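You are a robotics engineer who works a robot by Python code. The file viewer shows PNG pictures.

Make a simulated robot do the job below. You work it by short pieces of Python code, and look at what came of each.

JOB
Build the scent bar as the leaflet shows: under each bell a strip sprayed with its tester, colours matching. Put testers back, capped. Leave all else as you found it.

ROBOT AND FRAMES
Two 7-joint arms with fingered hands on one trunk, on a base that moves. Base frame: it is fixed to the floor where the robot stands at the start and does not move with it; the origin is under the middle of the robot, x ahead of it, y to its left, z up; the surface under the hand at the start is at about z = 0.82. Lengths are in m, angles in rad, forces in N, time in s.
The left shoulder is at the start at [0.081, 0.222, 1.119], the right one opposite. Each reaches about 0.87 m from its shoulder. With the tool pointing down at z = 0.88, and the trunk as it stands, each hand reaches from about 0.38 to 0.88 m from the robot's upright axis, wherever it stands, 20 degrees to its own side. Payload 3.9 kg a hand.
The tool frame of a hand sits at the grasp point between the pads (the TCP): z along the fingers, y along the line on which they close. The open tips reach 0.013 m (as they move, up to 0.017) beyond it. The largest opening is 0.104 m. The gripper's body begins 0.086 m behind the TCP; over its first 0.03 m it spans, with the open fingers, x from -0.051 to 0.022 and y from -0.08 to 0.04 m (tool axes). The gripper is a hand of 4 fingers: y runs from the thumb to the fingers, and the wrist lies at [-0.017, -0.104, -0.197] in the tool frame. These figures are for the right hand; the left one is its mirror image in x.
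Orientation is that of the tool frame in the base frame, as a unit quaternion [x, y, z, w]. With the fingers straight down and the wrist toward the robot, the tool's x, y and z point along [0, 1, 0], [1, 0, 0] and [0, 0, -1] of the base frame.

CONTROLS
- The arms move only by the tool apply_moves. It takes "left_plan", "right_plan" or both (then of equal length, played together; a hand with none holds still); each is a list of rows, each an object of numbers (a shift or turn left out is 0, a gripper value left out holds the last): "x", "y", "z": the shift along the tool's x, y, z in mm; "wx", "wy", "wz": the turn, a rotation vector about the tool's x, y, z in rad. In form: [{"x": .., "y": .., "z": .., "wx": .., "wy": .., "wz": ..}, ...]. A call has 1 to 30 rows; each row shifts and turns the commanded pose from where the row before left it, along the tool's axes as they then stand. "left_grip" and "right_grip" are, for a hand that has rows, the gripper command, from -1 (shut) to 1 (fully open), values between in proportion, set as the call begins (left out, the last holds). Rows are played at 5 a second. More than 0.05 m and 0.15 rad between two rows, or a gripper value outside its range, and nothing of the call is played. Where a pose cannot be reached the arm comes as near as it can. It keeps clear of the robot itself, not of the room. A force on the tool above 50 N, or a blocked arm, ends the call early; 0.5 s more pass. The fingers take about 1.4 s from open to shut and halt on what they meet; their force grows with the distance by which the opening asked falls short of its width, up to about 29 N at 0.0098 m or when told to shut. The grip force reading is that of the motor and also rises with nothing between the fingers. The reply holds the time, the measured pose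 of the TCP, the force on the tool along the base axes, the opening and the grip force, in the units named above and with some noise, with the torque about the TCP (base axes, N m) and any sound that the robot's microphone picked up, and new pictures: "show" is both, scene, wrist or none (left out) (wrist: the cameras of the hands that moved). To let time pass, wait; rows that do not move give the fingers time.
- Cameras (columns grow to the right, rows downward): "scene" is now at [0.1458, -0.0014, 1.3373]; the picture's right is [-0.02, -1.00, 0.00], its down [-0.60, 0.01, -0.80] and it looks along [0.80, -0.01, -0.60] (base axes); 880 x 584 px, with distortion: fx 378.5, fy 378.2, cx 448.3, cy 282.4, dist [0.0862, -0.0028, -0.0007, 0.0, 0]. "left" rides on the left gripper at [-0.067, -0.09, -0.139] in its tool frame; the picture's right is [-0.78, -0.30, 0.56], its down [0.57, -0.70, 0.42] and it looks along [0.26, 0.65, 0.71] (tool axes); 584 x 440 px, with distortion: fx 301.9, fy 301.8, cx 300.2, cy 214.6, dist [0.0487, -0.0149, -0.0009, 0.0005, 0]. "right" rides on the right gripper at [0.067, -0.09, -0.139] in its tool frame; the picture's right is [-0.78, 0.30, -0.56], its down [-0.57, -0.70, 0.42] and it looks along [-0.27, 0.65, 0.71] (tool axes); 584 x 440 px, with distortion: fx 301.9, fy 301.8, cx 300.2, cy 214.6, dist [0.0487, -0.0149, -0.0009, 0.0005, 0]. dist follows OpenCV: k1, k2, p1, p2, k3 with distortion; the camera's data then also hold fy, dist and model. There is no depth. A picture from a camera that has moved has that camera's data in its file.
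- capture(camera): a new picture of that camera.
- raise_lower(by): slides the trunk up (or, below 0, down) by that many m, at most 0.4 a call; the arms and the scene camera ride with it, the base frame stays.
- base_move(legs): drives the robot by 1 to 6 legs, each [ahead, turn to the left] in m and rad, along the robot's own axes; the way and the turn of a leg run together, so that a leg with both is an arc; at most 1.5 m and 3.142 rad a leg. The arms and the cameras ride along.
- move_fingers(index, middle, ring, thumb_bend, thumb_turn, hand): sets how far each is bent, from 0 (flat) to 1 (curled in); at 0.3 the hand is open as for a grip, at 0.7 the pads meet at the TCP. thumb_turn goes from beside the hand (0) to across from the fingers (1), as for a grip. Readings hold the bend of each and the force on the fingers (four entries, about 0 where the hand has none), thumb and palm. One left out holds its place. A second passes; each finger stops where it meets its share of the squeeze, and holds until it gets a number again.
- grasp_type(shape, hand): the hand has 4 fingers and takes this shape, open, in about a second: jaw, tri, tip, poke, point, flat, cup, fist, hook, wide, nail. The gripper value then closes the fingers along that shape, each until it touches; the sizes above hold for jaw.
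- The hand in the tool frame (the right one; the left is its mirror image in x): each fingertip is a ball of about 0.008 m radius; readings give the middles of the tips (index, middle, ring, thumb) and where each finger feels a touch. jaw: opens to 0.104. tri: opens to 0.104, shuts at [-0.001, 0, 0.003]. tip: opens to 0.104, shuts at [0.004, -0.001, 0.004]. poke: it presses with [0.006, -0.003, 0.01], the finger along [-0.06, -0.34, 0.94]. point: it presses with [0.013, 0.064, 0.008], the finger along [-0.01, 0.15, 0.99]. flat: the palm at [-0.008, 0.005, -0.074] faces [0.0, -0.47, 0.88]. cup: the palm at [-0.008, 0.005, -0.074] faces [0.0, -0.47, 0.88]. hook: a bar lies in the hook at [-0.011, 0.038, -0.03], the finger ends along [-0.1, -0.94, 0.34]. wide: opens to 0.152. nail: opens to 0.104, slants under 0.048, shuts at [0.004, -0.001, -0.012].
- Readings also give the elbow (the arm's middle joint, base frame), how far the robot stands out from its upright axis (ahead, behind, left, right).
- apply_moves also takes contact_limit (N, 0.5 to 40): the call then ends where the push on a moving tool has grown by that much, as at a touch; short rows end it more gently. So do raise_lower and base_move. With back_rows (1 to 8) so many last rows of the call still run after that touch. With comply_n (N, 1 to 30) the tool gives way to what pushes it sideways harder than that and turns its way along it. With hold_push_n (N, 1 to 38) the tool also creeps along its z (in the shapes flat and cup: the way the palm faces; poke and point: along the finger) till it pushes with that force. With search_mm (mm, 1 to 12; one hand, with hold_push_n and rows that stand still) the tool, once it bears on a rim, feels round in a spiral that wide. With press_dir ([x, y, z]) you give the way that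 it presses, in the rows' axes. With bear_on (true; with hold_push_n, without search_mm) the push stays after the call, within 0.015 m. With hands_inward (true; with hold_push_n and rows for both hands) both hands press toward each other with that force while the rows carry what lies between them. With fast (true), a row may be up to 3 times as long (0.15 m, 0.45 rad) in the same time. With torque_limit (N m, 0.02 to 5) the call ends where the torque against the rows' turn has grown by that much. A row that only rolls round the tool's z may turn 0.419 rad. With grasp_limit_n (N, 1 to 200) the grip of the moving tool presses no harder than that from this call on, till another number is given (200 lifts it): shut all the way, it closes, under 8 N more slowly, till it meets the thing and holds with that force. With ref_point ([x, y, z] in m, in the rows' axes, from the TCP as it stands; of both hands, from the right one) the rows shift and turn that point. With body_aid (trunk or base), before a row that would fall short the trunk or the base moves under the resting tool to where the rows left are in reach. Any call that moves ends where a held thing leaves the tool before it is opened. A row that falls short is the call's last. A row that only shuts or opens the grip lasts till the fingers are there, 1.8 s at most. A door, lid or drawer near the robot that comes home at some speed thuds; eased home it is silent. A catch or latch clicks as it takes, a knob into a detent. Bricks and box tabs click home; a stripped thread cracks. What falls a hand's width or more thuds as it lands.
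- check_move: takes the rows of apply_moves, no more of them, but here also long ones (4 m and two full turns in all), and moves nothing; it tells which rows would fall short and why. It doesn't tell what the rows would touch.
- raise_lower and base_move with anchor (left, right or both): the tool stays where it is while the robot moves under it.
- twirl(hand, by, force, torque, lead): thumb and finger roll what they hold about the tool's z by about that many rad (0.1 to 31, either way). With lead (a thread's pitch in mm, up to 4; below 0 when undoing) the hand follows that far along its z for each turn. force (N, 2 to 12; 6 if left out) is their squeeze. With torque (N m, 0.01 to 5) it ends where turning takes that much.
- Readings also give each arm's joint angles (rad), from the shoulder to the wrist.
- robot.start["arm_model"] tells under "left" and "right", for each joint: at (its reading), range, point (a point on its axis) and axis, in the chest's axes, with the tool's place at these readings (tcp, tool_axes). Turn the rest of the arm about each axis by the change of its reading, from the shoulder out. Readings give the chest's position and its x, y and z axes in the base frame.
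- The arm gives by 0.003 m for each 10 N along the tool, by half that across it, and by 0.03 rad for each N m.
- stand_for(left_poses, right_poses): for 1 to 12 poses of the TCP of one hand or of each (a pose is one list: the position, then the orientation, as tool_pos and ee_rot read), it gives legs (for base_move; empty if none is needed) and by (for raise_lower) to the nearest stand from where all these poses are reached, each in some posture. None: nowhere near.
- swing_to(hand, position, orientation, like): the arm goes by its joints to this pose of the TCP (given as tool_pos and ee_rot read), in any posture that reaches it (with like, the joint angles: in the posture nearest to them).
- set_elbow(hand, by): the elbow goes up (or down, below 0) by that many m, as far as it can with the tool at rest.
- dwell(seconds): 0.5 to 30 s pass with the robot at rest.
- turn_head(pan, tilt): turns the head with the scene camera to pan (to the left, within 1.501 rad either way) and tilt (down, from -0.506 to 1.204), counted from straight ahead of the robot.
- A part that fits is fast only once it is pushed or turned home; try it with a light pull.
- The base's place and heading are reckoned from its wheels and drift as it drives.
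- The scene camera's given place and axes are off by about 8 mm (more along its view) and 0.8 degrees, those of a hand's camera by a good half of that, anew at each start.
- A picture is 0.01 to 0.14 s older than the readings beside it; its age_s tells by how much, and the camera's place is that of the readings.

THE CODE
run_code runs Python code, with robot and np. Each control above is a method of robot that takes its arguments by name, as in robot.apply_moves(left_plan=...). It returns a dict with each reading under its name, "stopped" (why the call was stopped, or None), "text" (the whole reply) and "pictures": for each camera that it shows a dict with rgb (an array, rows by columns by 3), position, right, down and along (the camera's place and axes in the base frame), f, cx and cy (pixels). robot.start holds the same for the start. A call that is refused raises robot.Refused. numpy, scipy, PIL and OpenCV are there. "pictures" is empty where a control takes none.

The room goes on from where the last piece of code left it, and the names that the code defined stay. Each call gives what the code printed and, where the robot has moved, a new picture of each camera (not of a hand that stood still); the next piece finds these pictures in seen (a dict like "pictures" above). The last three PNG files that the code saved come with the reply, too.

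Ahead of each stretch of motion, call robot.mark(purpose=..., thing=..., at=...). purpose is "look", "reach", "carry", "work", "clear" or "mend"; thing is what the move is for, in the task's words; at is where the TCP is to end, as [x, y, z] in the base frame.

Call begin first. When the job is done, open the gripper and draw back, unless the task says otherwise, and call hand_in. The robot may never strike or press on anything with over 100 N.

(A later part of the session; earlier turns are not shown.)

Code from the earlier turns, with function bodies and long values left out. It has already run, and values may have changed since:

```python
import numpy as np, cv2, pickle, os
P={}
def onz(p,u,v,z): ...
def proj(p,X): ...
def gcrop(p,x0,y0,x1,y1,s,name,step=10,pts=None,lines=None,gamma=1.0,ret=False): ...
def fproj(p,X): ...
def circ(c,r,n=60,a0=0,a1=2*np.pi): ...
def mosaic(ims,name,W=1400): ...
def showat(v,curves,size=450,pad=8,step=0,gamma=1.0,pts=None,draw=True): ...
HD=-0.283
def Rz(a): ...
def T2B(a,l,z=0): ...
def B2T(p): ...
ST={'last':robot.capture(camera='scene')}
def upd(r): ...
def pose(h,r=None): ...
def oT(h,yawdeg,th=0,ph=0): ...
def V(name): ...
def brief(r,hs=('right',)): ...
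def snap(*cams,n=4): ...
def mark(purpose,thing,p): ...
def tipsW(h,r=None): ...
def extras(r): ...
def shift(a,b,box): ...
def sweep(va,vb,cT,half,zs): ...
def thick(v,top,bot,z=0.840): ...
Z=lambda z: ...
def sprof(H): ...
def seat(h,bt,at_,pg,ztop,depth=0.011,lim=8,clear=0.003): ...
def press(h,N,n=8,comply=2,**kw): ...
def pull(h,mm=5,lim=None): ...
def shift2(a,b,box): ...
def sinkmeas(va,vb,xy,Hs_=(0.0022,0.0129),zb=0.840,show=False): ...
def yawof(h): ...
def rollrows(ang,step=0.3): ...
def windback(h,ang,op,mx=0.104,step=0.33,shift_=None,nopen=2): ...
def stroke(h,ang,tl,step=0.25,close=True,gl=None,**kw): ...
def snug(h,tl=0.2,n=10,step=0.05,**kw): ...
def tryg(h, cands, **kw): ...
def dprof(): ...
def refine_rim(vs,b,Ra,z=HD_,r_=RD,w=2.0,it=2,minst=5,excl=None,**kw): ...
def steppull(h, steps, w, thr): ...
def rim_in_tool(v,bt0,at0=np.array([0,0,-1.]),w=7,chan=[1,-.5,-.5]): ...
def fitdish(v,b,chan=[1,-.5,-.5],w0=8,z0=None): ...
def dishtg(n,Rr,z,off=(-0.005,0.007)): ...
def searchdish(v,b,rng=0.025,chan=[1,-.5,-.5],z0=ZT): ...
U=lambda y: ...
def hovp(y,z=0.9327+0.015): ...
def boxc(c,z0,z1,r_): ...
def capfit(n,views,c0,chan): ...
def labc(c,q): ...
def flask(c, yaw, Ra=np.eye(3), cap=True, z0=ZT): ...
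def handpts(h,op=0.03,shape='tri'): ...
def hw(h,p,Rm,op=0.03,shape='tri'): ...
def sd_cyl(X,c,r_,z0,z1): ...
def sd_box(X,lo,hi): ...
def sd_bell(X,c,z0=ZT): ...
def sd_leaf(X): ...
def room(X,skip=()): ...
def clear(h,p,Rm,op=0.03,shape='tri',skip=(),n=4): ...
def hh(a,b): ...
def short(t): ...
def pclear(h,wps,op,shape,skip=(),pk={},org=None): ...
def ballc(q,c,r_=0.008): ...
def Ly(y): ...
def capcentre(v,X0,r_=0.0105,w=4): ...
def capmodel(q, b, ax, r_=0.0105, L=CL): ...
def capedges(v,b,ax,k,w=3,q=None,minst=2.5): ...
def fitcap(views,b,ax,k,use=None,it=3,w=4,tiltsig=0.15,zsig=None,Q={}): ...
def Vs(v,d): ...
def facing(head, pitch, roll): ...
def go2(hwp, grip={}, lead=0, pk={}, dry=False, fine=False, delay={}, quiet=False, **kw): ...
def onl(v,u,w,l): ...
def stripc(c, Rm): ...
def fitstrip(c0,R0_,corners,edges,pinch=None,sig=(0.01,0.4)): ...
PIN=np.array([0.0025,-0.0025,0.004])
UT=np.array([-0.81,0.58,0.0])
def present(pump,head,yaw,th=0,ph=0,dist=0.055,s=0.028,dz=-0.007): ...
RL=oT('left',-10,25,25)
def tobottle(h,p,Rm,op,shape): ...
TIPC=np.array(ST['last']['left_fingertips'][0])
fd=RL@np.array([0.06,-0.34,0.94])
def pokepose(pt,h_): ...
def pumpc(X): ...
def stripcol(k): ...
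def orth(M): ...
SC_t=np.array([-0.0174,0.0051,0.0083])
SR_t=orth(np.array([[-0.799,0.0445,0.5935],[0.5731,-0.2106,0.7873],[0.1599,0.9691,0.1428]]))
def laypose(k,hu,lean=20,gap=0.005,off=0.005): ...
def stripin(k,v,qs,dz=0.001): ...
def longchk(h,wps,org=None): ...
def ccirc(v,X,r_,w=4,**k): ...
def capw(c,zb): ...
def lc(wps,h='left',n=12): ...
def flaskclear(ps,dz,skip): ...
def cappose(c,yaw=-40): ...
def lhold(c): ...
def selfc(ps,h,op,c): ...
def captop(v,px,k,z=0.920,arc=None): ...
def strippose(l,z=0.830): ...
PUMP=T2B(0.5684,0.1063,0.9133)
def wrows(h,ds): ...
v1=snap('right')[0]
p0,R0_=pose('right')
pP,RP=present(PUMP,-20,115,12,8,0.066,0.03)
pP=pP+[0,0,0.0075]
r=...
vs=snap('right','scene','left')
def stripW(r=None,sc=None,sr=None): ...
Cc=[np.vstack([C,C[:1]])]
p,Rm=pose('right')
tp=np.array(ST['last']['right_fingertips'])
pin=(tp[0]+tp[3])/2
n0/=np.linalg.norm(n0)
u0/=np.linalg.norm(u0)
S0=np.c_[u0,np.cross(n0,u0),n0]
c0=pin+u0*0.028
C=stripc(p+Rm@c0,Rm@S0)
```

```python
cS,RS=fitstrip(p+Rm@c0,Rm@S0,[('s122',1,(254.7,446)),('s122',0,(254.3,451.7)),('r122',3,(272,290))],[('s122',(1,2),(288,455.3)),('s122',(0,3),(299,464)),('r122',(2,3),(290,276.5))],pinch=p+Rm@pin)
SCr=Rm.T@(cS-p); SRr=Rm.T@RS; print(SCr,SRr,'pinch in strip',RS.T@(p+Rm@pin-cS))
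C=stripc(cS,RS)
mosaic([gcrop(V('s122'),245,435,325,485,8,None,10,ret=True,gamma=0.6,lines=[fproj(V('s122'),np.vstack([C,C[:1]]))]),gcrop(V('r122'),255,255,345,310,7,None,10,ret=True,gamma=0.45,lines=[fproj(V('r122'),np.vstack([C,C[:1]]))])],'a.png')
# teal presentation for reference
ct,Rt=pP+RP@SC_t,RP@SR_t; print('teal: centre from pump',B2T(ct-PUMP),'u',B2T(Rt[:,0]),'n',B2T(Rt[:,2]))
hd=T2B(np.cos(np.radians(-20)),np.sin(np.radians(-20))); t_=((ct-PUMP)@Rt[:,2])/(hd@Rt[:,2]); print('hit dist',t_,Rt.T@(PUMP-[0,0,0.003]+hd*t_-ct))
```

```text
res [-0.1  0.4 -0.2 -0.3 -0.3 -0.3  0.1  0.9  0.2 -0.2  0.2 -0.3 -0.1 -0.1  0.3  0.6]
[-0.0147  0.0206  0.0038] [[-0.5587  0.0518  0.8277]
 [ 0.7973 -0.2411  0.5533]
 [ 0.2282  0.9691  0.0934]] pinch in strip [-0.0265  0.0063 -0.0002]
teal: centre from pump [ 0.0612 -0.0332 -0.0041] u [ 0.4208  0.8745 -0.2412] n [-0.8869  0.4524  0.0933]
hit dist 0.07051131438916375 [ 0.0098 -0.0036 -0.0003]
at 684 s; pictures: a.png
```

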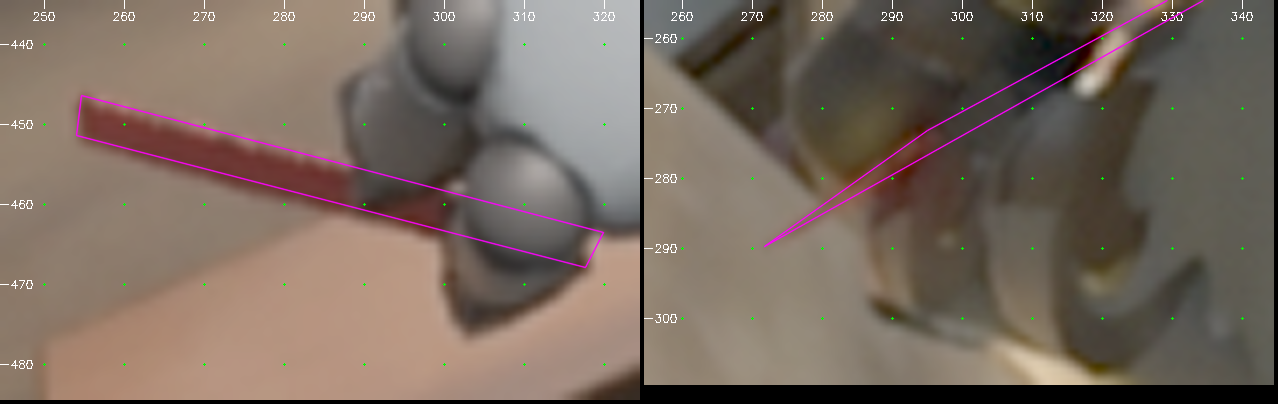

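```python
def present2(pump,sc,sr,head=-20,th=12,ph=8,dist=0.064,s=0.006):
    hd=T2B(np.cos(np.radians(head)),np.sin(np.radians(head)))
    u=B2T(oT('right',0,th,ph)@sr[:,0]); yaw=head+87-np.degrees(np.arctan2(u[1],u[0])); Rm=oT('right',yaw,th,ph)
    t=pump+hd*dist-[0,0,0.003]; print('yaw',yaw); return t-Rm@(sc+sr[:,0]*s),Rm
pP,RP=present2(PUMP,SCr,SRr); print(B2T(pP),'n',B2T(RP@SRr[:,2]))
pk_=pokepose(PUMP,0.006); print(B2T(pk_))
wr=[(T2B(0.46,0.06,0.96),oT('right',97,2,18)),(T2B(0.56,0.0,0.965),RP),(pP+T2B(0.004,-0.012,0.02),RP),(pP,RP)]
wl=[(pk_+[0,0,0.018],RL),(pk_,RL)]
ps=go2({'left':wl,'right':wr},dry=True,delay={'left':4},pk=dict(v=0.16,rad=0.03))
print([hh(('right',*a_,0.002,'tip'),('left',*b_,0.0,'tip'))[0] for a_,b_ in zip(ps['right'],ps['left'])])
def stripclear(psr,psl,sc,sr,skip=()):
    o=[]
    for (p,Rm),b_ in zip(psr,psl):
        g=np.array([[x,y,0] for x in np.linspace(-0.04,0.04,9) for y in (-0.01,0.01)]); X=(p+(sc+g@sr.T)@Rm.T)@Rz(-HD).T
        Y,r2=hw('left',*b_,0.0,'tip'); D={k:d.min() for k,d in room(X,skip).items()}; D['L']=(np.linalg.norm(X[:,None]-Y[None],axis=2)-r2).min(); k=min(D,key=D.get); o.append((k,round(D[k]*1000)))
    return o
print(stripclear(ps['right'],ps['left'],SCr,SRr)); print(pclear('right',wr,0.002,'tip'),pclear('left',wl,0.0,'tip'))
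```

```text
yaw 97.81189200550757
[0.6157 0.056  0.9155] n [-0.8943  0.419   0.1569]
[0.5758 0.1122 0.9285]
DRY 14 every row is in reach
[81, 90, 89, 87, 90, 91, 85, 73, 67, 63, 48, 33, 24, 19]
[('L', 79), ('L', 83), ('rack', 92), ('L', 87), ('L', 83), ('botR', 78), ('botR', 57), ('botR', 38), ('botR', 34), ('L', 38), ('L', 35), ('L', 46), ('L', 48), ('botR', 43)]
[('botR', 36), ('leaf', 52), ('rack', 75), ('table', 85)] [('botR', -5), ('bellT', 54), ('table', 96), ('rack', 117)]
at 684 s; pictures: scene
```

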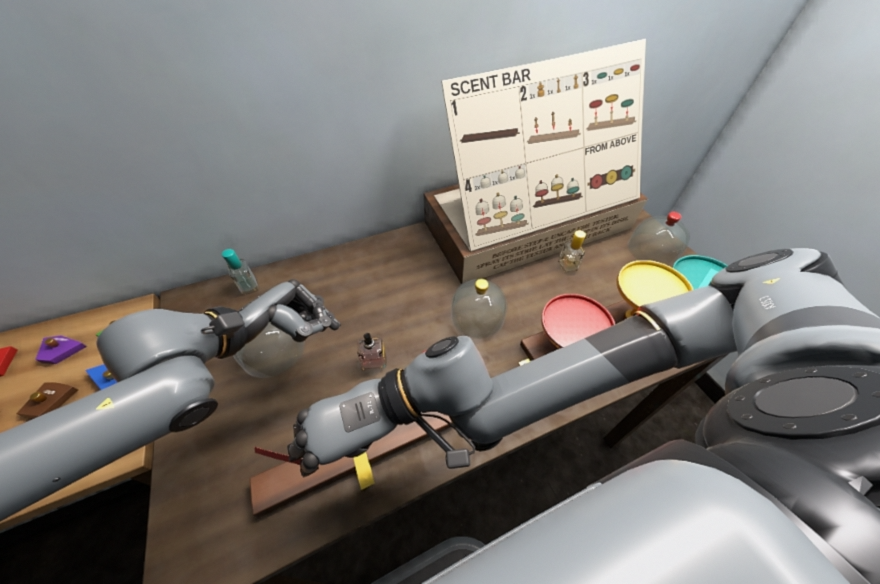

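```python
mark('carry','red strip',pP)
r=go2({'left':wl,'right':wr},delay={'left':4},pk=dict(v=0.16,rad=0.03)); extras(r)
vs=snap('right','scene','left',n=8)
C=stripc(*stripW(None,SCr,SRr)); Cc=[np.vstack([C,C[:1]]),circ(PUMP,0.0055)]
print('tip',B2T(tipsW('left')[0]-PUMP))
mosaic([showat(v,Cc,size=660,pad=25,gamma=0.6,step=0) for v in vs],'a.png')
```

```text
14 rows
left T [0.5766 0.1121 0.9272] B [ 0.585  -0.0534  0.9272] F [0.8, 0.5, 0.0] M [-0.01, 0.04, 0.01] op 0.0 gf 0.1 ff [0.1, 0.0, 0.0, 0.0, 0.0, 0.1]
   q [0.22, 0.611, -1.038, 2.014, -0.415, -0.698, 1.463] elbowT [0.2381 0.5267 1.0189] z [ 0.1558 -0.5484 -0.8216] tips [[-0.0057, -0.0105, -0.0004], [0.0111, -0.0042, -0.0455], [0.0301, -0.0067, -0.0539], [-0.0175, -0.0027, -0.0349]]
right T [0.6159 0.0572 0.9153] B [ 0.6074 -0.1171  0.9153] F [0.3, -0.8, -0.2] M [-0.03, -0.03, -0.01] op 0.0002 gf 10.2 ff [0.0, 0.0, 0.0, 0.0, 0.0, 0.1]
   q [1.403, 0.908, -2.021, 1.253, -0.215, 1.026, 1.342] elbowT [ 0.4293 -0.2047  1.2648] z [-0.1857  0.1692 -0.9679] tips [[0.0069, 0.0002, 0.0035], [-0.0111, -0.0016, -0.0565], [-0.0297, -0.0053, -0.0656], [-0.0059, -0.0052, 0.0035]]
t 686.8 stopped None chest z 1.2605 {"left joints allow a turn about the tool's z of": [5.934, -1.222], "right joints allow a turn about the tool's z of": [1.222, -4.712]}
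[]
views ['r123', 's123', 'l123']
tip [-0.0032  0.0027  0.012 ]
at 687 s; pictures: scene, right, left, a.png
```

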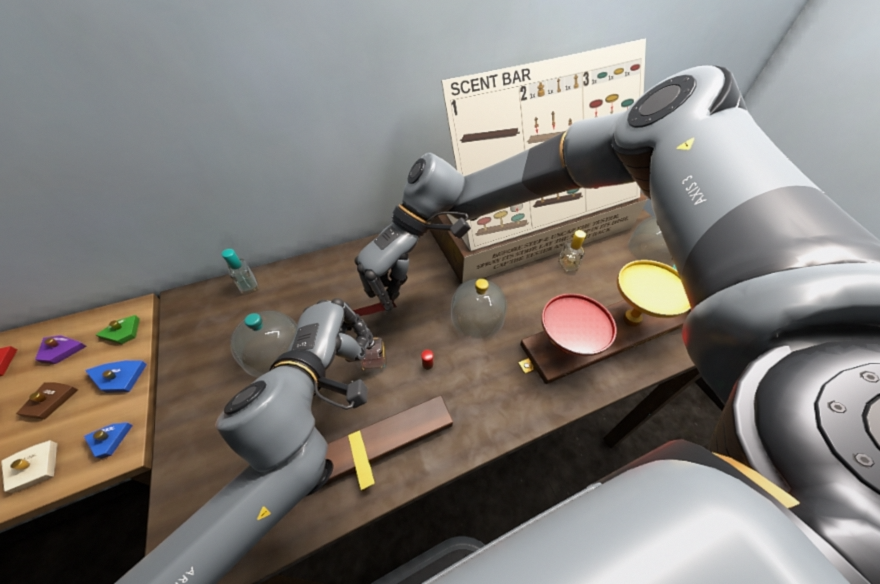

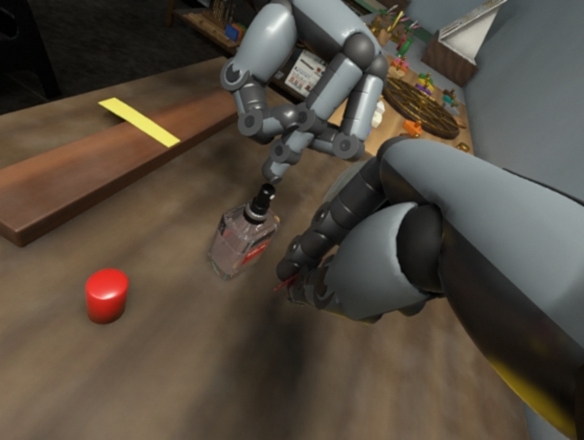

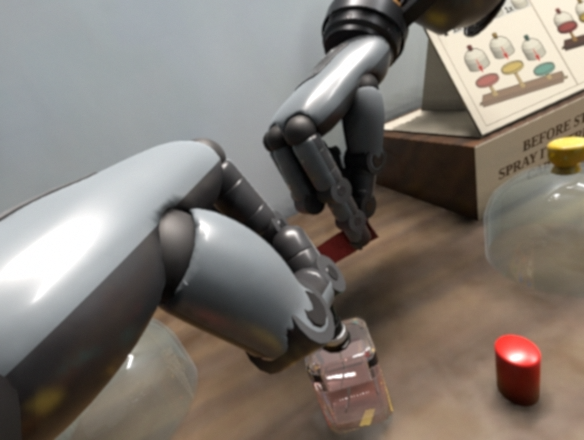

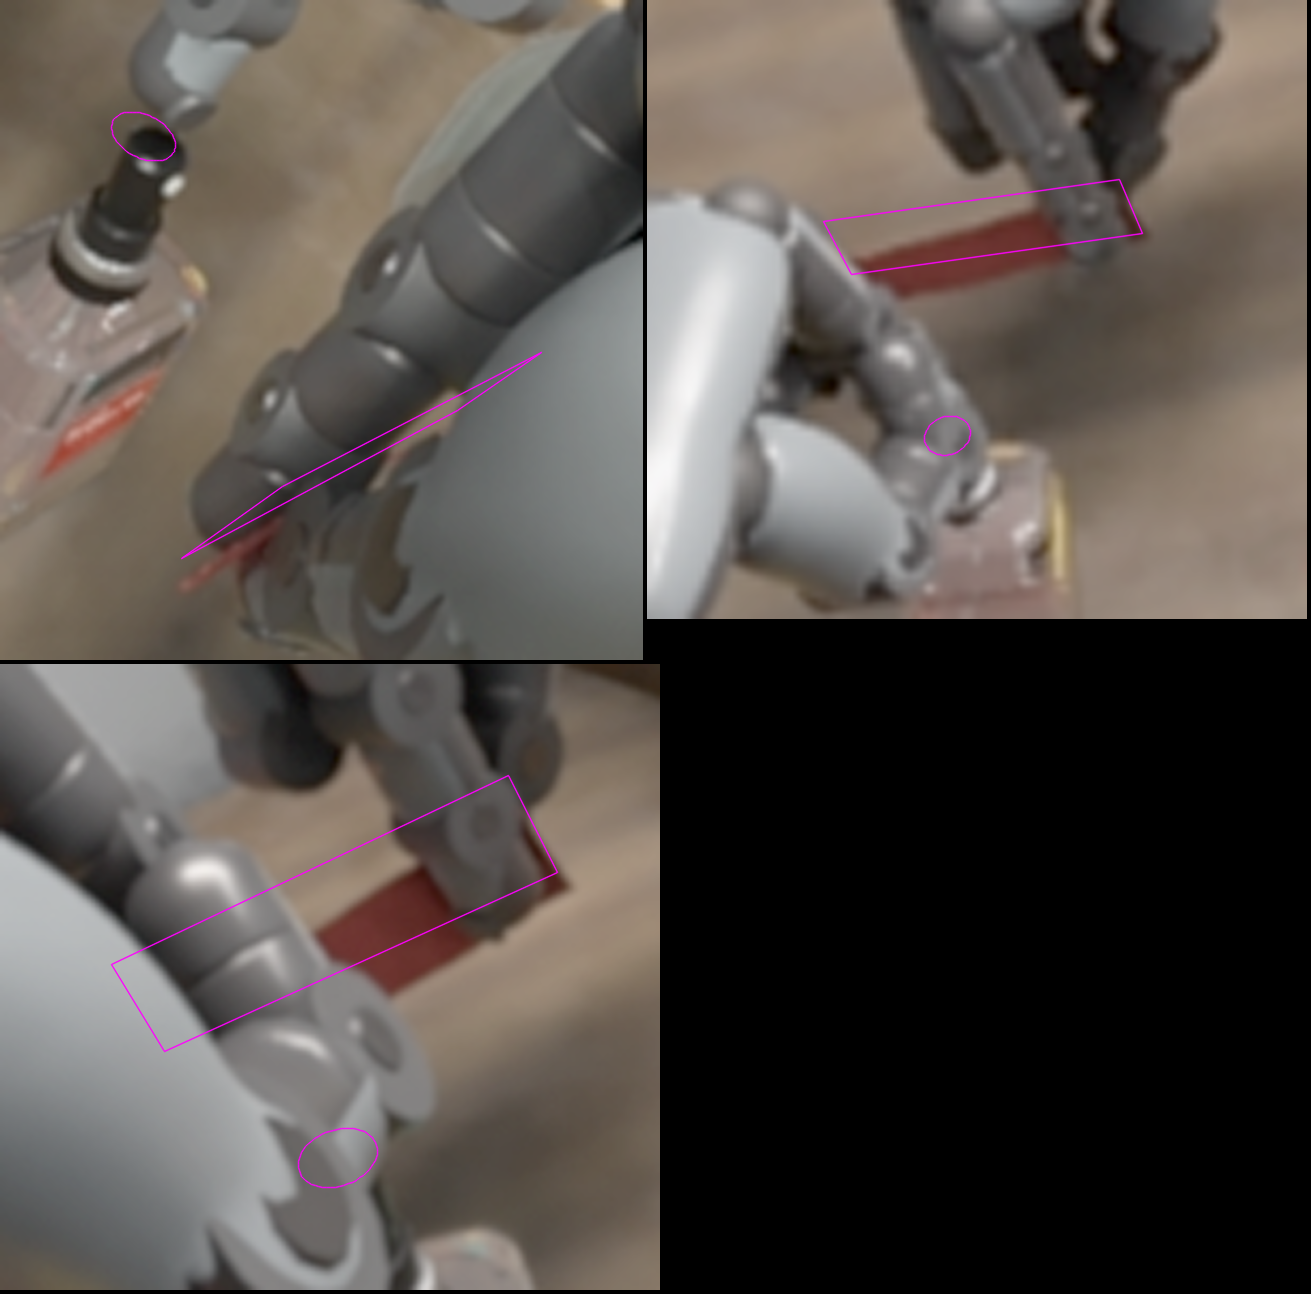

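```python
mosaic([gcrop(V('s123'),345,290,400,325,12,None,5,ret=True,gamma=0.6),gcrop(V('l123'),305,210,390,275,8,None,10,ret=True,gamma=0.6),gcrop(V('r123'),255,255,345,310,7,None,10,ret=True,gamma=0.45),gcrop(V('r123'),240,150,310,230,7,None,10,ret=True,gamma=0.5)],'a.png'); print(TIPC,B2T(fd))
```

```text
[-0.0064 -0.0061  0.0007] [ 0.0021 -0.3485 -0.9388]
at 687 s; pictures: a.png
```

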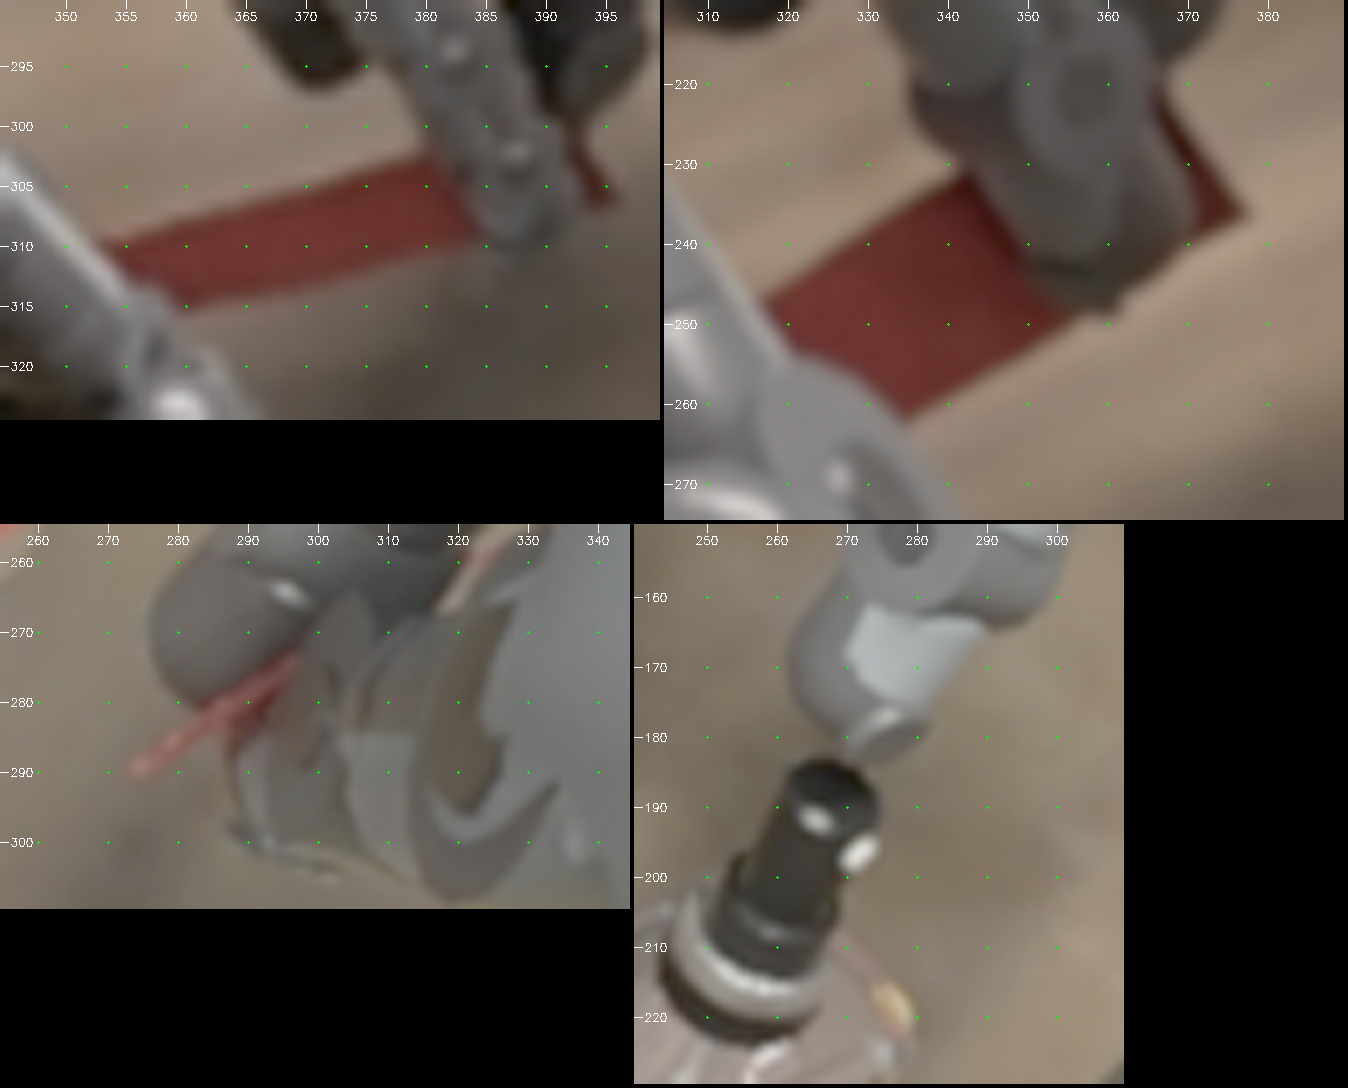

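```python
c_,R_=stripW(None,SCr,SRr)
cS,RS=fitstrip(c_,R_,[('s123',3,(396,306.5)),('l123',3,(378,236.3)),('r123',3,(273,290))],[('s123',(1,2),(354,309.6)),('s123',(1,2),(379,302.5)),('s123',(0,3),(361,315.4)),('s123',(0,3),(384,309.7)),('l123',(1,2),(318,246.5)),('l123',(1,2),(342,231.3)),('l123',(0,3),(335,262.3)),('l123',(0,3),(355,249.5)),('l123',(2,3),(367,221)),('r123',(2,3),(290,277))])
print('shift',B2T(cS-c_),'u',B2T(RS[:,0]),'n',B2T(RS[:,2]))
t_=((cS-PUMP)@RS[:,2])/(hd@RS[:,2]); print('hit dist',t_,RS.T@(PUMP-[0,0,0.003]+hd*t_-cS))
# nozzle heading from the right picture
top=onz(V('r123'),267.6,189,0.9133); print('pump by right cam',B2T(top))
for zz in (0.9103,0.909,0.908):
    nz=onz(V('r123'),271.7,196.5,zz)-top; print(zz,B2T(nz),np.linalg.norm(nz[:2]),np.degrees(np.arctan2(*B2T(nz)[1::-1])))
q=robot.capture(camera='right'); print(q.keys())
```

```text
res [ 0.5 -0.2 -1.1 -0.5 -1.9  1.1  0.1 -0.1 -0.4  0.1  0.9  1.8 -0.5 -0.4 -1.2 -0.5 -0.1 -0.2 -1.1 -0.1 -0.   0.4]
shift [-0.0002 -0.0021 -0.0109] u [ 0.3391  0.8617 -0.3774] n [-0.9075  0.4054  0.1103]
hit dist 0.06596450157303793 [ 0.0025 -0.0117 -0.0003]
pump by right cam [0.5717 0.1044 0.9133]
0.9103 [ 0.0051 -0.0008 -0.003 ] 0.005204585552809449 -9.218420418795235
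0.909 [ 0.0049  0.0007 -0.0043] 0.00497146950521132 7.7024825839879645
0.908 [ 0.0048  0.0018 -0.0053] 0.0051003607780996775 20.908941908553505
dict_keys(['stopped', 'text', 'taken', 'pictures'])
at 687 s; pictures: none, as the robot has not moved
```

```python
for q in ((274,168.5),(273,170)): print(B2T(onz(V('r123'),*q,0.9253)-top))
tipc=tipsW('left')[0]; print(proj(V('r123'),tipc+(top-PUMP)),0.008*302/np.linalg.norm(tipc-V('r123')['position']))
uv=fproj(V('r123'),tipc+(top-PUMP))[0]; rr=0.008*302/((tipc-V('r123')['position'])@V('r123')['along']); t=np.linspace(0,6.3,40)
mosaic([gcrop(V('r123'),240,140,310,210,8,None,10,ret=True,gamma=0.5,lines=[np.c_[uv[0]+rr*np.cos(t),uv[1]+rr*np.sin(t)]])],'a.png')
```

```text
[-0.0039  0.008   0.012 ]
[-0.0036  0.0059  0.012 ]
[[271.5869 172.4407]] 11.451835287797744
at 687 s; pictures: a.png
```

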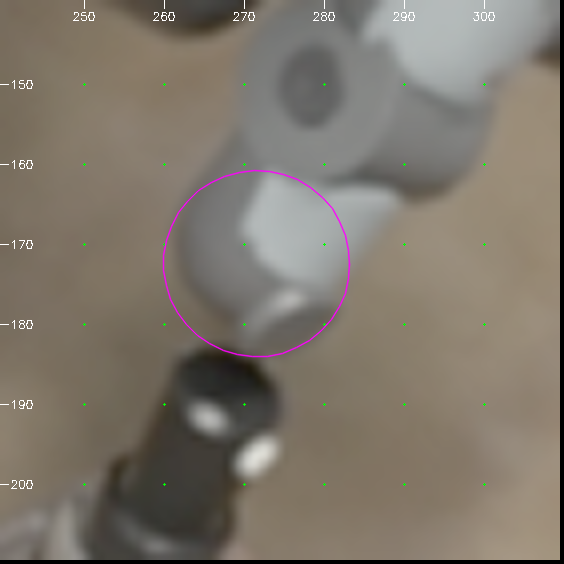

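```python
oldP=T2B(0.573,0.1066,0.9133); ims=[]
for k in P:
    if k[0]=='r' and 'state' in P[k] and 80<int(k[1:])<97:
        s=P[k]['state']; t=tipsW('left',s)[0]-oldP
        if np.linalg.norm(t)<0.03:
            print(k,s['t'],B2T(t),s['left_fingertips'][0],s['left_ft_force'],B2T(pose('left',s)[0]-oldP))
            ims.append(showat(k,[circ(oldP,0.0055)],size=400,pad=35,gamma=0.5,draw=False))
ims.append(showat('r123',[circ(PUMP,0.0055)],size=400,pad=35,gamma=0.5,draw=False)); print(B2T(pose('left')[0]-PUMP))
mosaic(ims,'a.png')
```

```text
r89 561.7 [-0.0036  0.0024  0.0149] [-0.0059, -0.01, -0.0009] [-0.4, 0.5, 0.0] [0.0076 0.0055 0.0162]
r90 564.2 [-0.004   0.0044  0.0173] [-0.0054, -0.0098, -0.0018] [1.1, -0.1, 0.1] [0.0071 0.0066 0.0179]
r91 566.6 [ 0.0099 -0.0036  0.0177] [-0.0068, 0.0029, 0.0046] [-0.2, -0.3, -0.7] [0.0082 0.0049 0.0176]
[0.0082 0.0058 0.0139]
at 687 s; pictures: a.png
```

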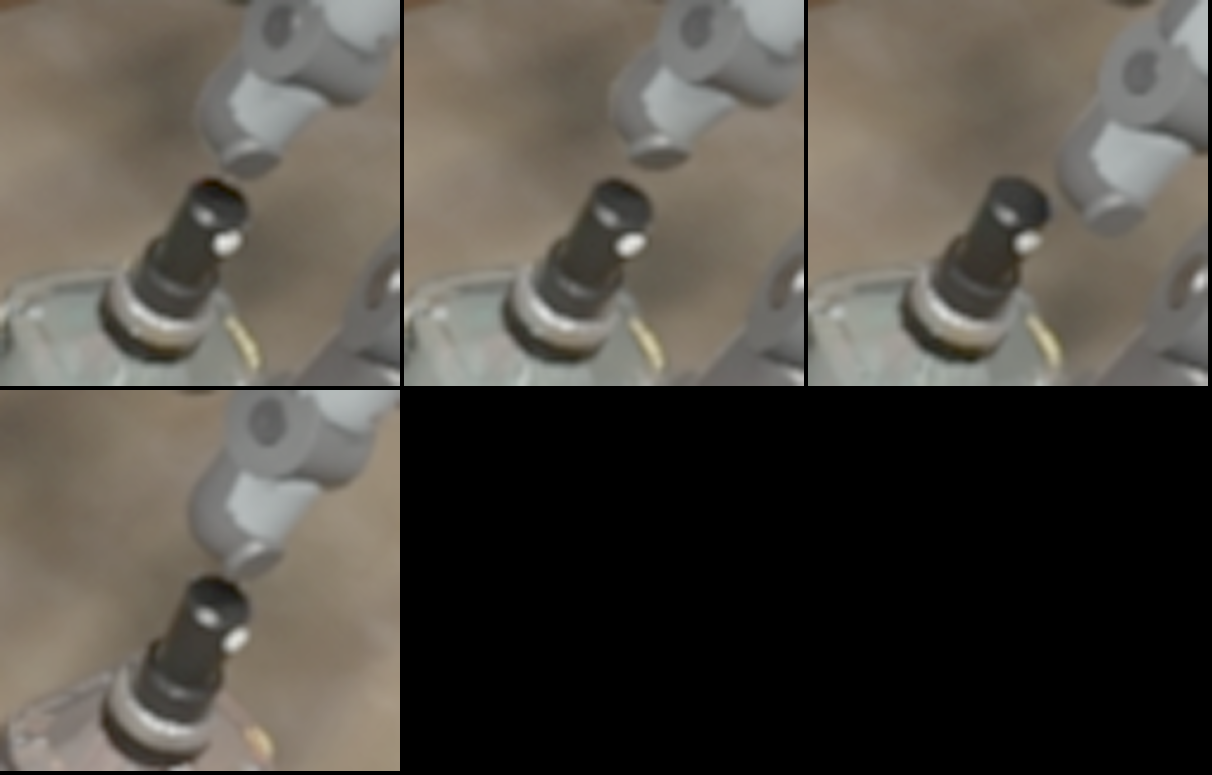

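```python
mark('work','red tester',pose('left')[0]-[0,0,0.024])
rr=wrows('right',[[0,0,0.005],[0,0,0.0055],[0,0,0]]); 
r=upd(robot.apply_moves(right_plan=rr)); v0=snap('left','scene',n=8)
rl=wrows('left',[T2B(0,-0.0008,-0.006),[0,0,-0.010],[0,0,-0.008],[0,0,0],[0,0,0.008],[0,0,0.010],[0,0,0.008]])
r=upd(robot.apply_moves(left_plan=rl)); brief(r,['left']); extras(r)
vs=snap('left','scene','right',n=8)
print('tip',B2T(tipsW('left')[0]-PUMP))
mosaic([gcrop(V(v0[0]),295,195,390,275,6,None,10,ret=True,gamma=0.6),gcrop(V(vs[0]),295,195,390,275,6,None,10,ret=True,gamma=0.6),showat(vs[2],[circ(PUMP,0.0055)],size=400,pad=45,gamma=0.5,draw=False),gcrop(V(v0[1]),345,285,400,325,8,None,5,ret=True,gamma=0.6),gcrop(V(vs[1]),345,285,400,325,8,None,5,ret=True,gamma=0.6)],'a.png')
```

```text
views ['l124', 's124']
left T [0.5744 0.1125 0.9288] B [ 0.583  -0.0524  0.9288] F [0.1, 0.2, 0.8] M [-0.01, -0.02, 0.0] op 0.0 gf 0.1 ff [0.0, 0.0, 0.0, 0.1, 0.1, 0.1]
   q [0.223, 0.611, -1.04, 2.016, -0.414, -0.702, 1.463] elbowT [0.2384 0.5266 1.0197] z [ 0.1558 -0.5484 -0.8216] tips [[-0.0075, 0.002, 0.0042], [0.0111, -0.0042, -0.0455], [0.0301, -0.0067, -0.0539], [-0.0069, -0.0024, -0.0401]]
t 689.5 stopped None chest z 1.2608 {"left joints allow a turn about the tool's z of": [5.934, -1.222], 'heard': 'click'}
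['heard: click']
views ['l125', 's125', 'r125']
tip [ 0.0066 -0.0026  0.0158]
at 689 s; pictures: scene, right, a.png
```

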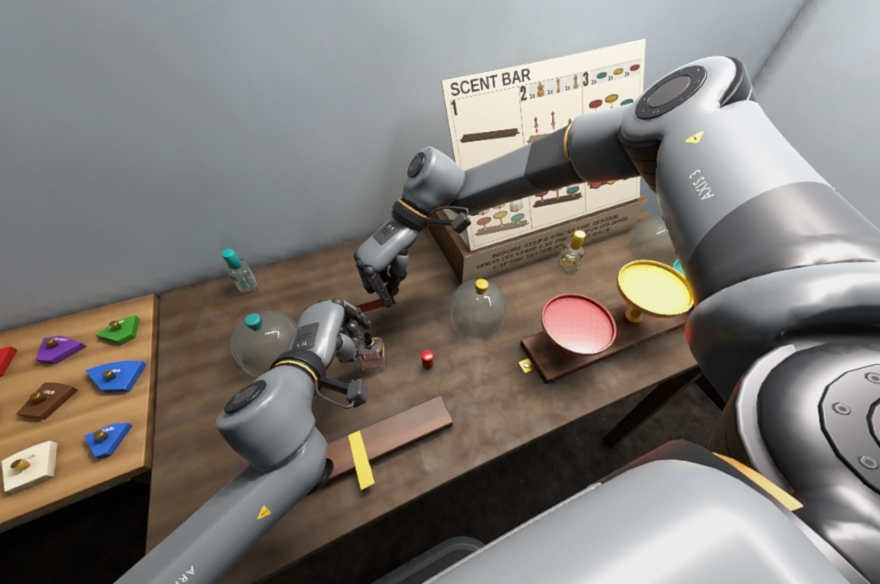

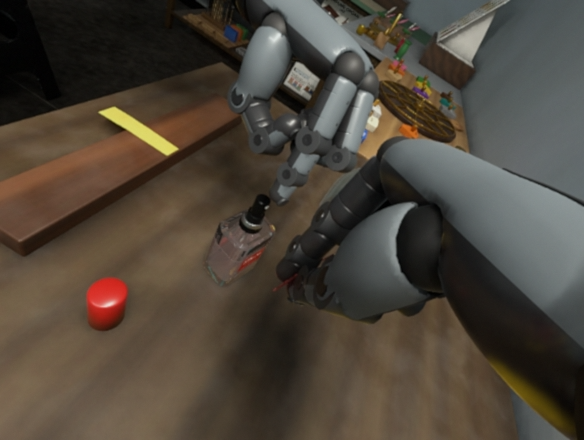

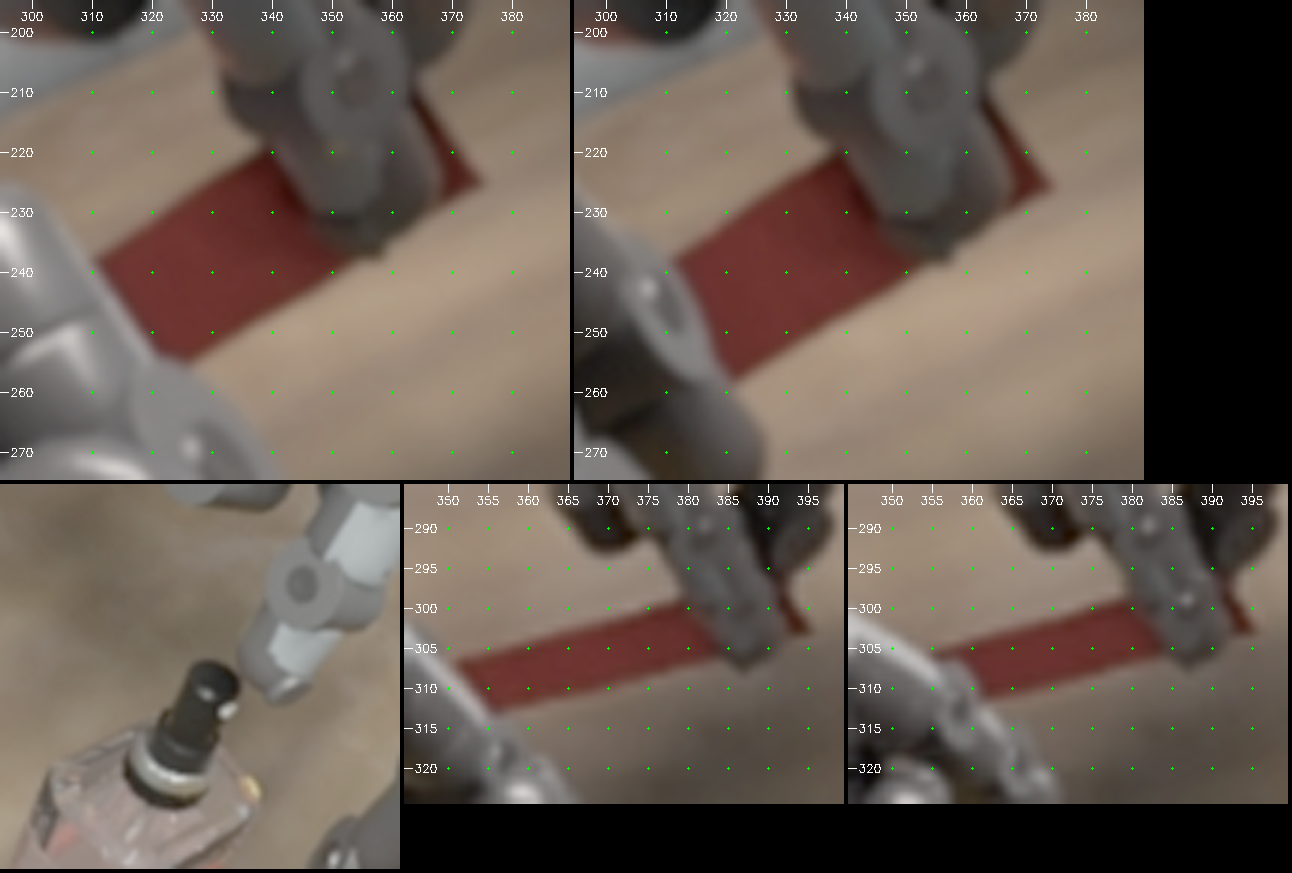

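```python
def reg(v,poly):
    m=np.zeros(P[v]['rgb'].shape[:2],np.uint8); cv2.fillPoly(m,[np.array(poly,np.int32)],1); return P[v]['rgb'][m>0].astype(float).mean(0)
SP={'s':([(363,306),(377,302),(379,305),(365,308)],[(355,292),(365,290),(365,300),(355,302)],[(400,310),(420,310),(420,325),(400,325)],[(290,475),(292,475),(297,515),(293,515)]),
    'l':([(319,240),(336,228),(342,238),(324,249)],[(300,215),(325,205),(328,218),(305,228)],[(350,250),(385,240),(385,270),(345,270)],[(500,60),(510,60),(510,70),(500,70)])}
for a_,b_ in (('s124','s125'),('l124','l125')):
    print(a_,[ (reg(b_,q)/reg(a_,q)).round(3) for q in SP[a_[0]][:3]],reg(a_,SP[a_[0]][0]))
print(B2T(onz(V('r125'),263.5,201,0.9133)))
mosaic([showat('r125',flask(top[:2],HD+np.radians(-20),cap=False)+[circ(top,0.0055)],size=500,pad=10,gamma=0.6),showat('r123',flask(top[:2],HD+np.radians(-20),cap=False)+[circ(top,0.0055)],size=500,pad=10,gamma=0.6)],'a.png')
```

```text
s124 [array([0.982, 0.982, 0.988]), array([1.001, 1.003, 1.002]), array([1.003, 1.003, 1.003])] [59.2667 17.55   15.35  ]
l124 [array([1.002, 1.007, 1.005]), array([1.012, 1.014, 1.017]), array([1.03, 1.03, 1.03])] [58.8721 17.1008 14.5426]
[0.5711 0.1066 0.9133]
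at 689 s; pictures: a.png
```

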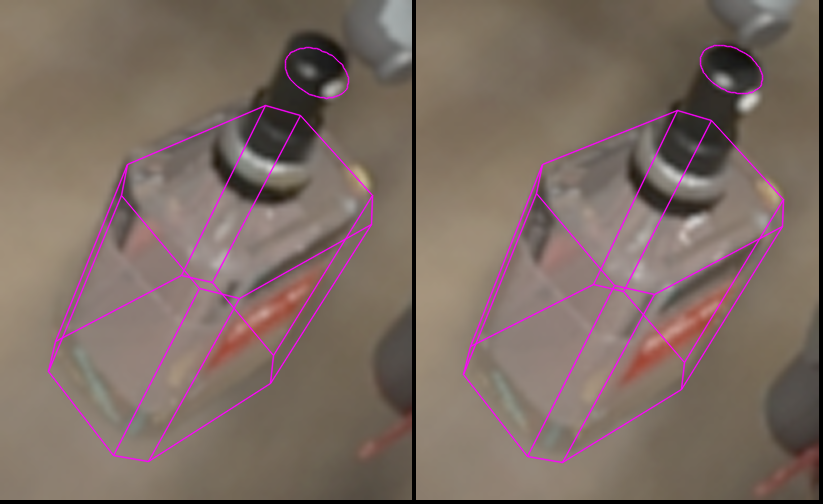

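```python
rl=wrows('left',[T2B(-0.005,0.003,0),T2B(-0.0035,0.0025,-0.001),[0,0,-0.006],[0,0,-0.010],[0,0,-0.008],[0,0,0],[0,0,0.008],[0,0,0.010],[0,0,0.008]])
r=upd(robot.apply_moves(left_plan=rl)); brief(r,['left']); extras(r)
vs=snap('left','scene','right',n=8)
print('tip',B2T(tipsW('left')[0]-PUMP))
for a_,b_ in (('s125',vs[1]),('s124',vs[1])):
    print(a_,[ (reg(b_,q)/reg(a_,q)).round(3) for q in SP[a_[0]][:3]],reg(a_,SP[a_[0]][0]))
mosaic([gcrop(V(vs[0]),295,195,390,275,6,None,10,ret=True,gamma=0.6),showat(vs[2],flask(top[:2],HD+np.radians(-20),cap=False)+[circ(top,0.0055)],size=500,pad=25,gamma=0.6),gcrop(V(vs[1]),345,285,400,325,8,None,5,ret=True,gamma=0.6)],'a.png')
```

```text
left T [0.5668 0.1152 0.9319] B [ 0.5764 -0.0476  0.9319] F [0.0, 0.8, -0.8] M [-0.02, -0.03, 0.03] op 0.0 gf 0.1 ff [0.0, 0.0, 0.1, 0.0, 0.1, 0.1]
   q [0.204, 0.639, -1.045, 2.049, -0.428, -0.707, 1.475] elbowT [0.237  0.5342 1.0238] z [ 0.1558 -0.5484 -0.8216] tips [[-0.0073, -0.0017, 0.0014], [0.0111, -0.0042, -0.0455], [0.0301, -0.0067, -0.0539], [-0.0078, -0.0042, -0.0404]]
t 691.8 stopped None chest z 1.2606 {"left joints allow a turn about the tool's z of": [5.934, -1.396], 'heard': 'click'}
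['heard: click']
views ['l126', 's126', 'r126']
tip [-0.0052  0.0023  0.0195]
s125 [array([1.036, 1.063, 1.048]), array([0.999, 0.998, 0.999]), array([0.999, 0.999, 0.999])] [58.2    17.2333 15.1667]
s124 [array([1.017, 1.044, 1.036]), array([1.   , 1.001, 1.002]), array([1.002, 1.002, 1.002])] [59.2667 17.55   15.35  ]
at 692 s; pictures: scene, left, a.png
```

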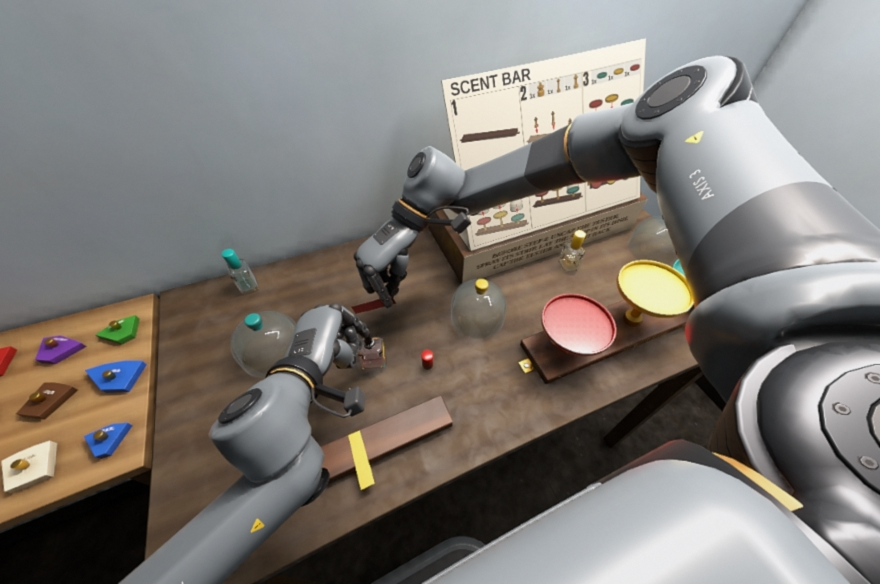

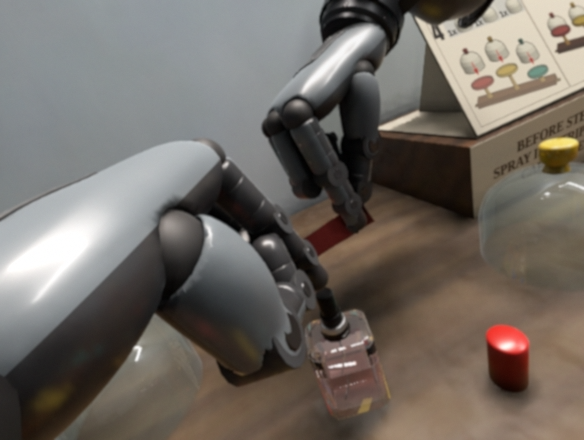

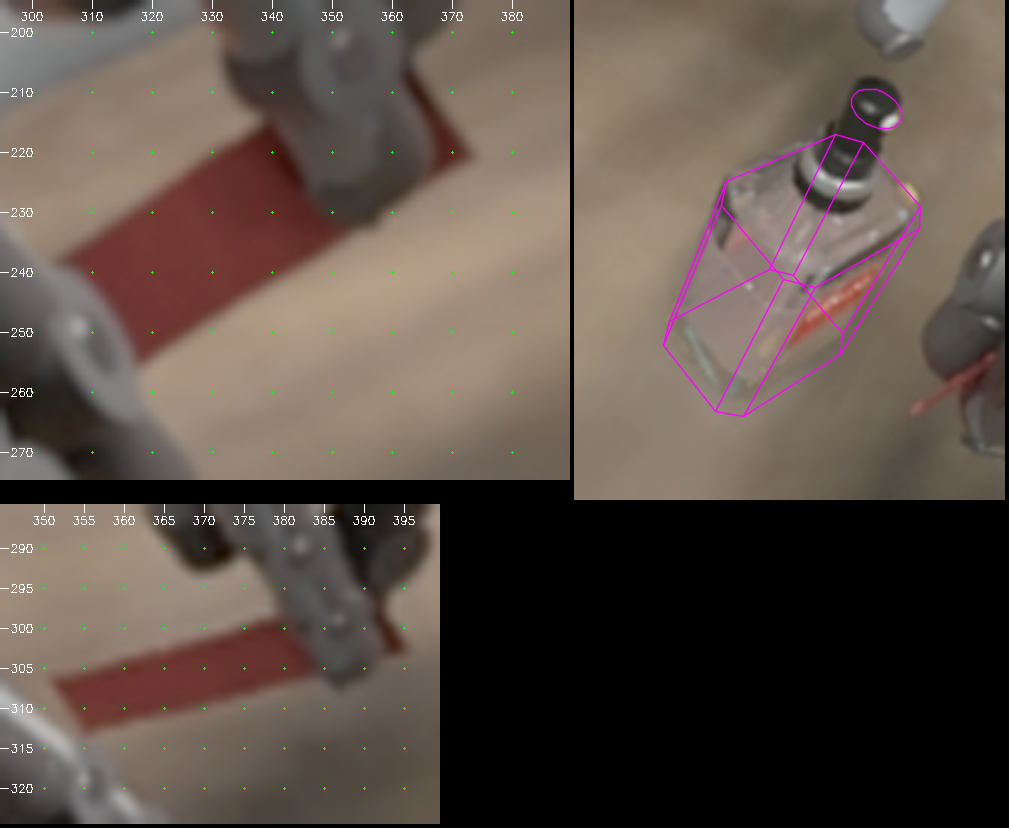

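```python
def dimg(a_,b_,box,s,gain=8):
    x0,y0,x1,y1=box; A=P[a_]['rgb'][y0:y1,x0:x1].astype(float); B=P[b_]['rgb'][y0:y1,x0:x1].astype(float)
    d=np.log((B+3)/(A+3)); d=cv2.GaussianBlur(d,(0,0),0.7)
    return cv2.resize(np.clip(128+d*128*gain,0,255).astype(np.uint8),None,fx=s,fy=s,interpolation=cv2.INTER_NEAREST)
box=(300,220,480,400)
mosaic([dimg('s124','s125',box,3.7),dimg('s124','s126',box,3.7),dimg('r125','r126',(0,0,584,440),1.15),gcrop(V('s126'),*box,2.8,None,0,ret=True)],'a.png')
print([ (k,round(P[k]['state']['t'],1)) for k in P if 'state' in P[k] and 555<P[k]['state']['t']<570])
```

```text
[('s88', 560.0), ('l88', 560.0), ('r88', 560.0), ('s89', 561.7), ('l89', 561.7), ('r89', 561.7), ('s90', 564.2), ('l90', 564.2), ('r90', 564.2), ('s91', 566.6), ('l91', 566.6), ('r91', 566.6)]
at 692 s; pictures: a.png
```

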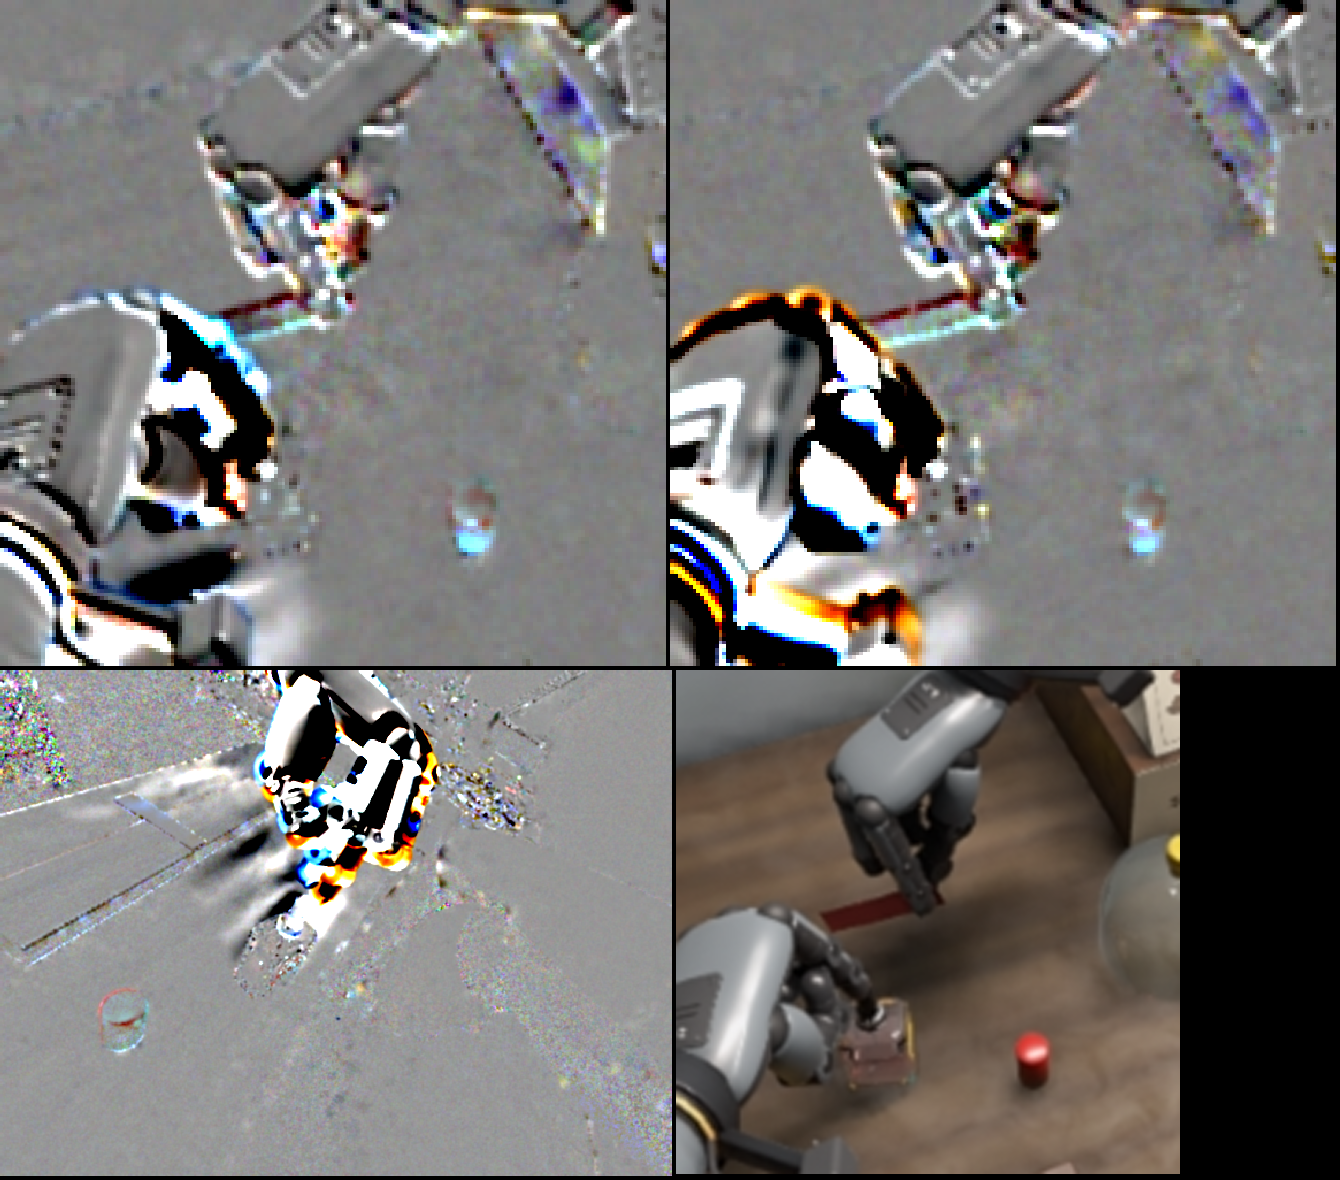

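```python
found=[]
def scan(o,name,d=0):
    if isinstance(o,dict):
        if 'text' in o and 't' in o:
            if 555<o['t']<570: found.append((name,o))
            return
        if d<2 and len(o)<50:
            for k,v in o.items(): scan(v,f'{name}[{k}]',d+1)
    elif isinstance(o,(list,tuple)) and d<2 and len(o)<50:
        for i,v in enumerate(o): scan(v,f'{name}[{i}]',d+1)
for k,v in list(globals().items()):
    if k not in('P','found'): scan(v,k)
for n,o in found: print(n,o['t'],list(o['pictures']),o.get('heard'),o['left_ft_force'],o['left_finger forces'],B2T(tipsW('left',o)[0]-oldP))
for k in ('s89','s90','s91'): print(k,P[k]['state'].get('heard'))
mosaic([dimg('s89','s90',box,3.7),dimg('s90','s91',box,3.7),gcrop(V('s89'),*box,2.4,None,0,ret=True),gcrop(V('s90'),*box,2.4,None,0,ret=True),gcrop(V('s91'),*box,2.4,None,0,ret=True)],'a.png')
```

```text
r2 566.6 [] None [-0.2, -0.3, -0.7] [0.1, 0.0, 0.0, 0.0, 0.1, 0.0] [ 0.0099 -0.0036  0.0177]
s89 None
s90 click
s91 None
at 692 s; pictures: a.png
```

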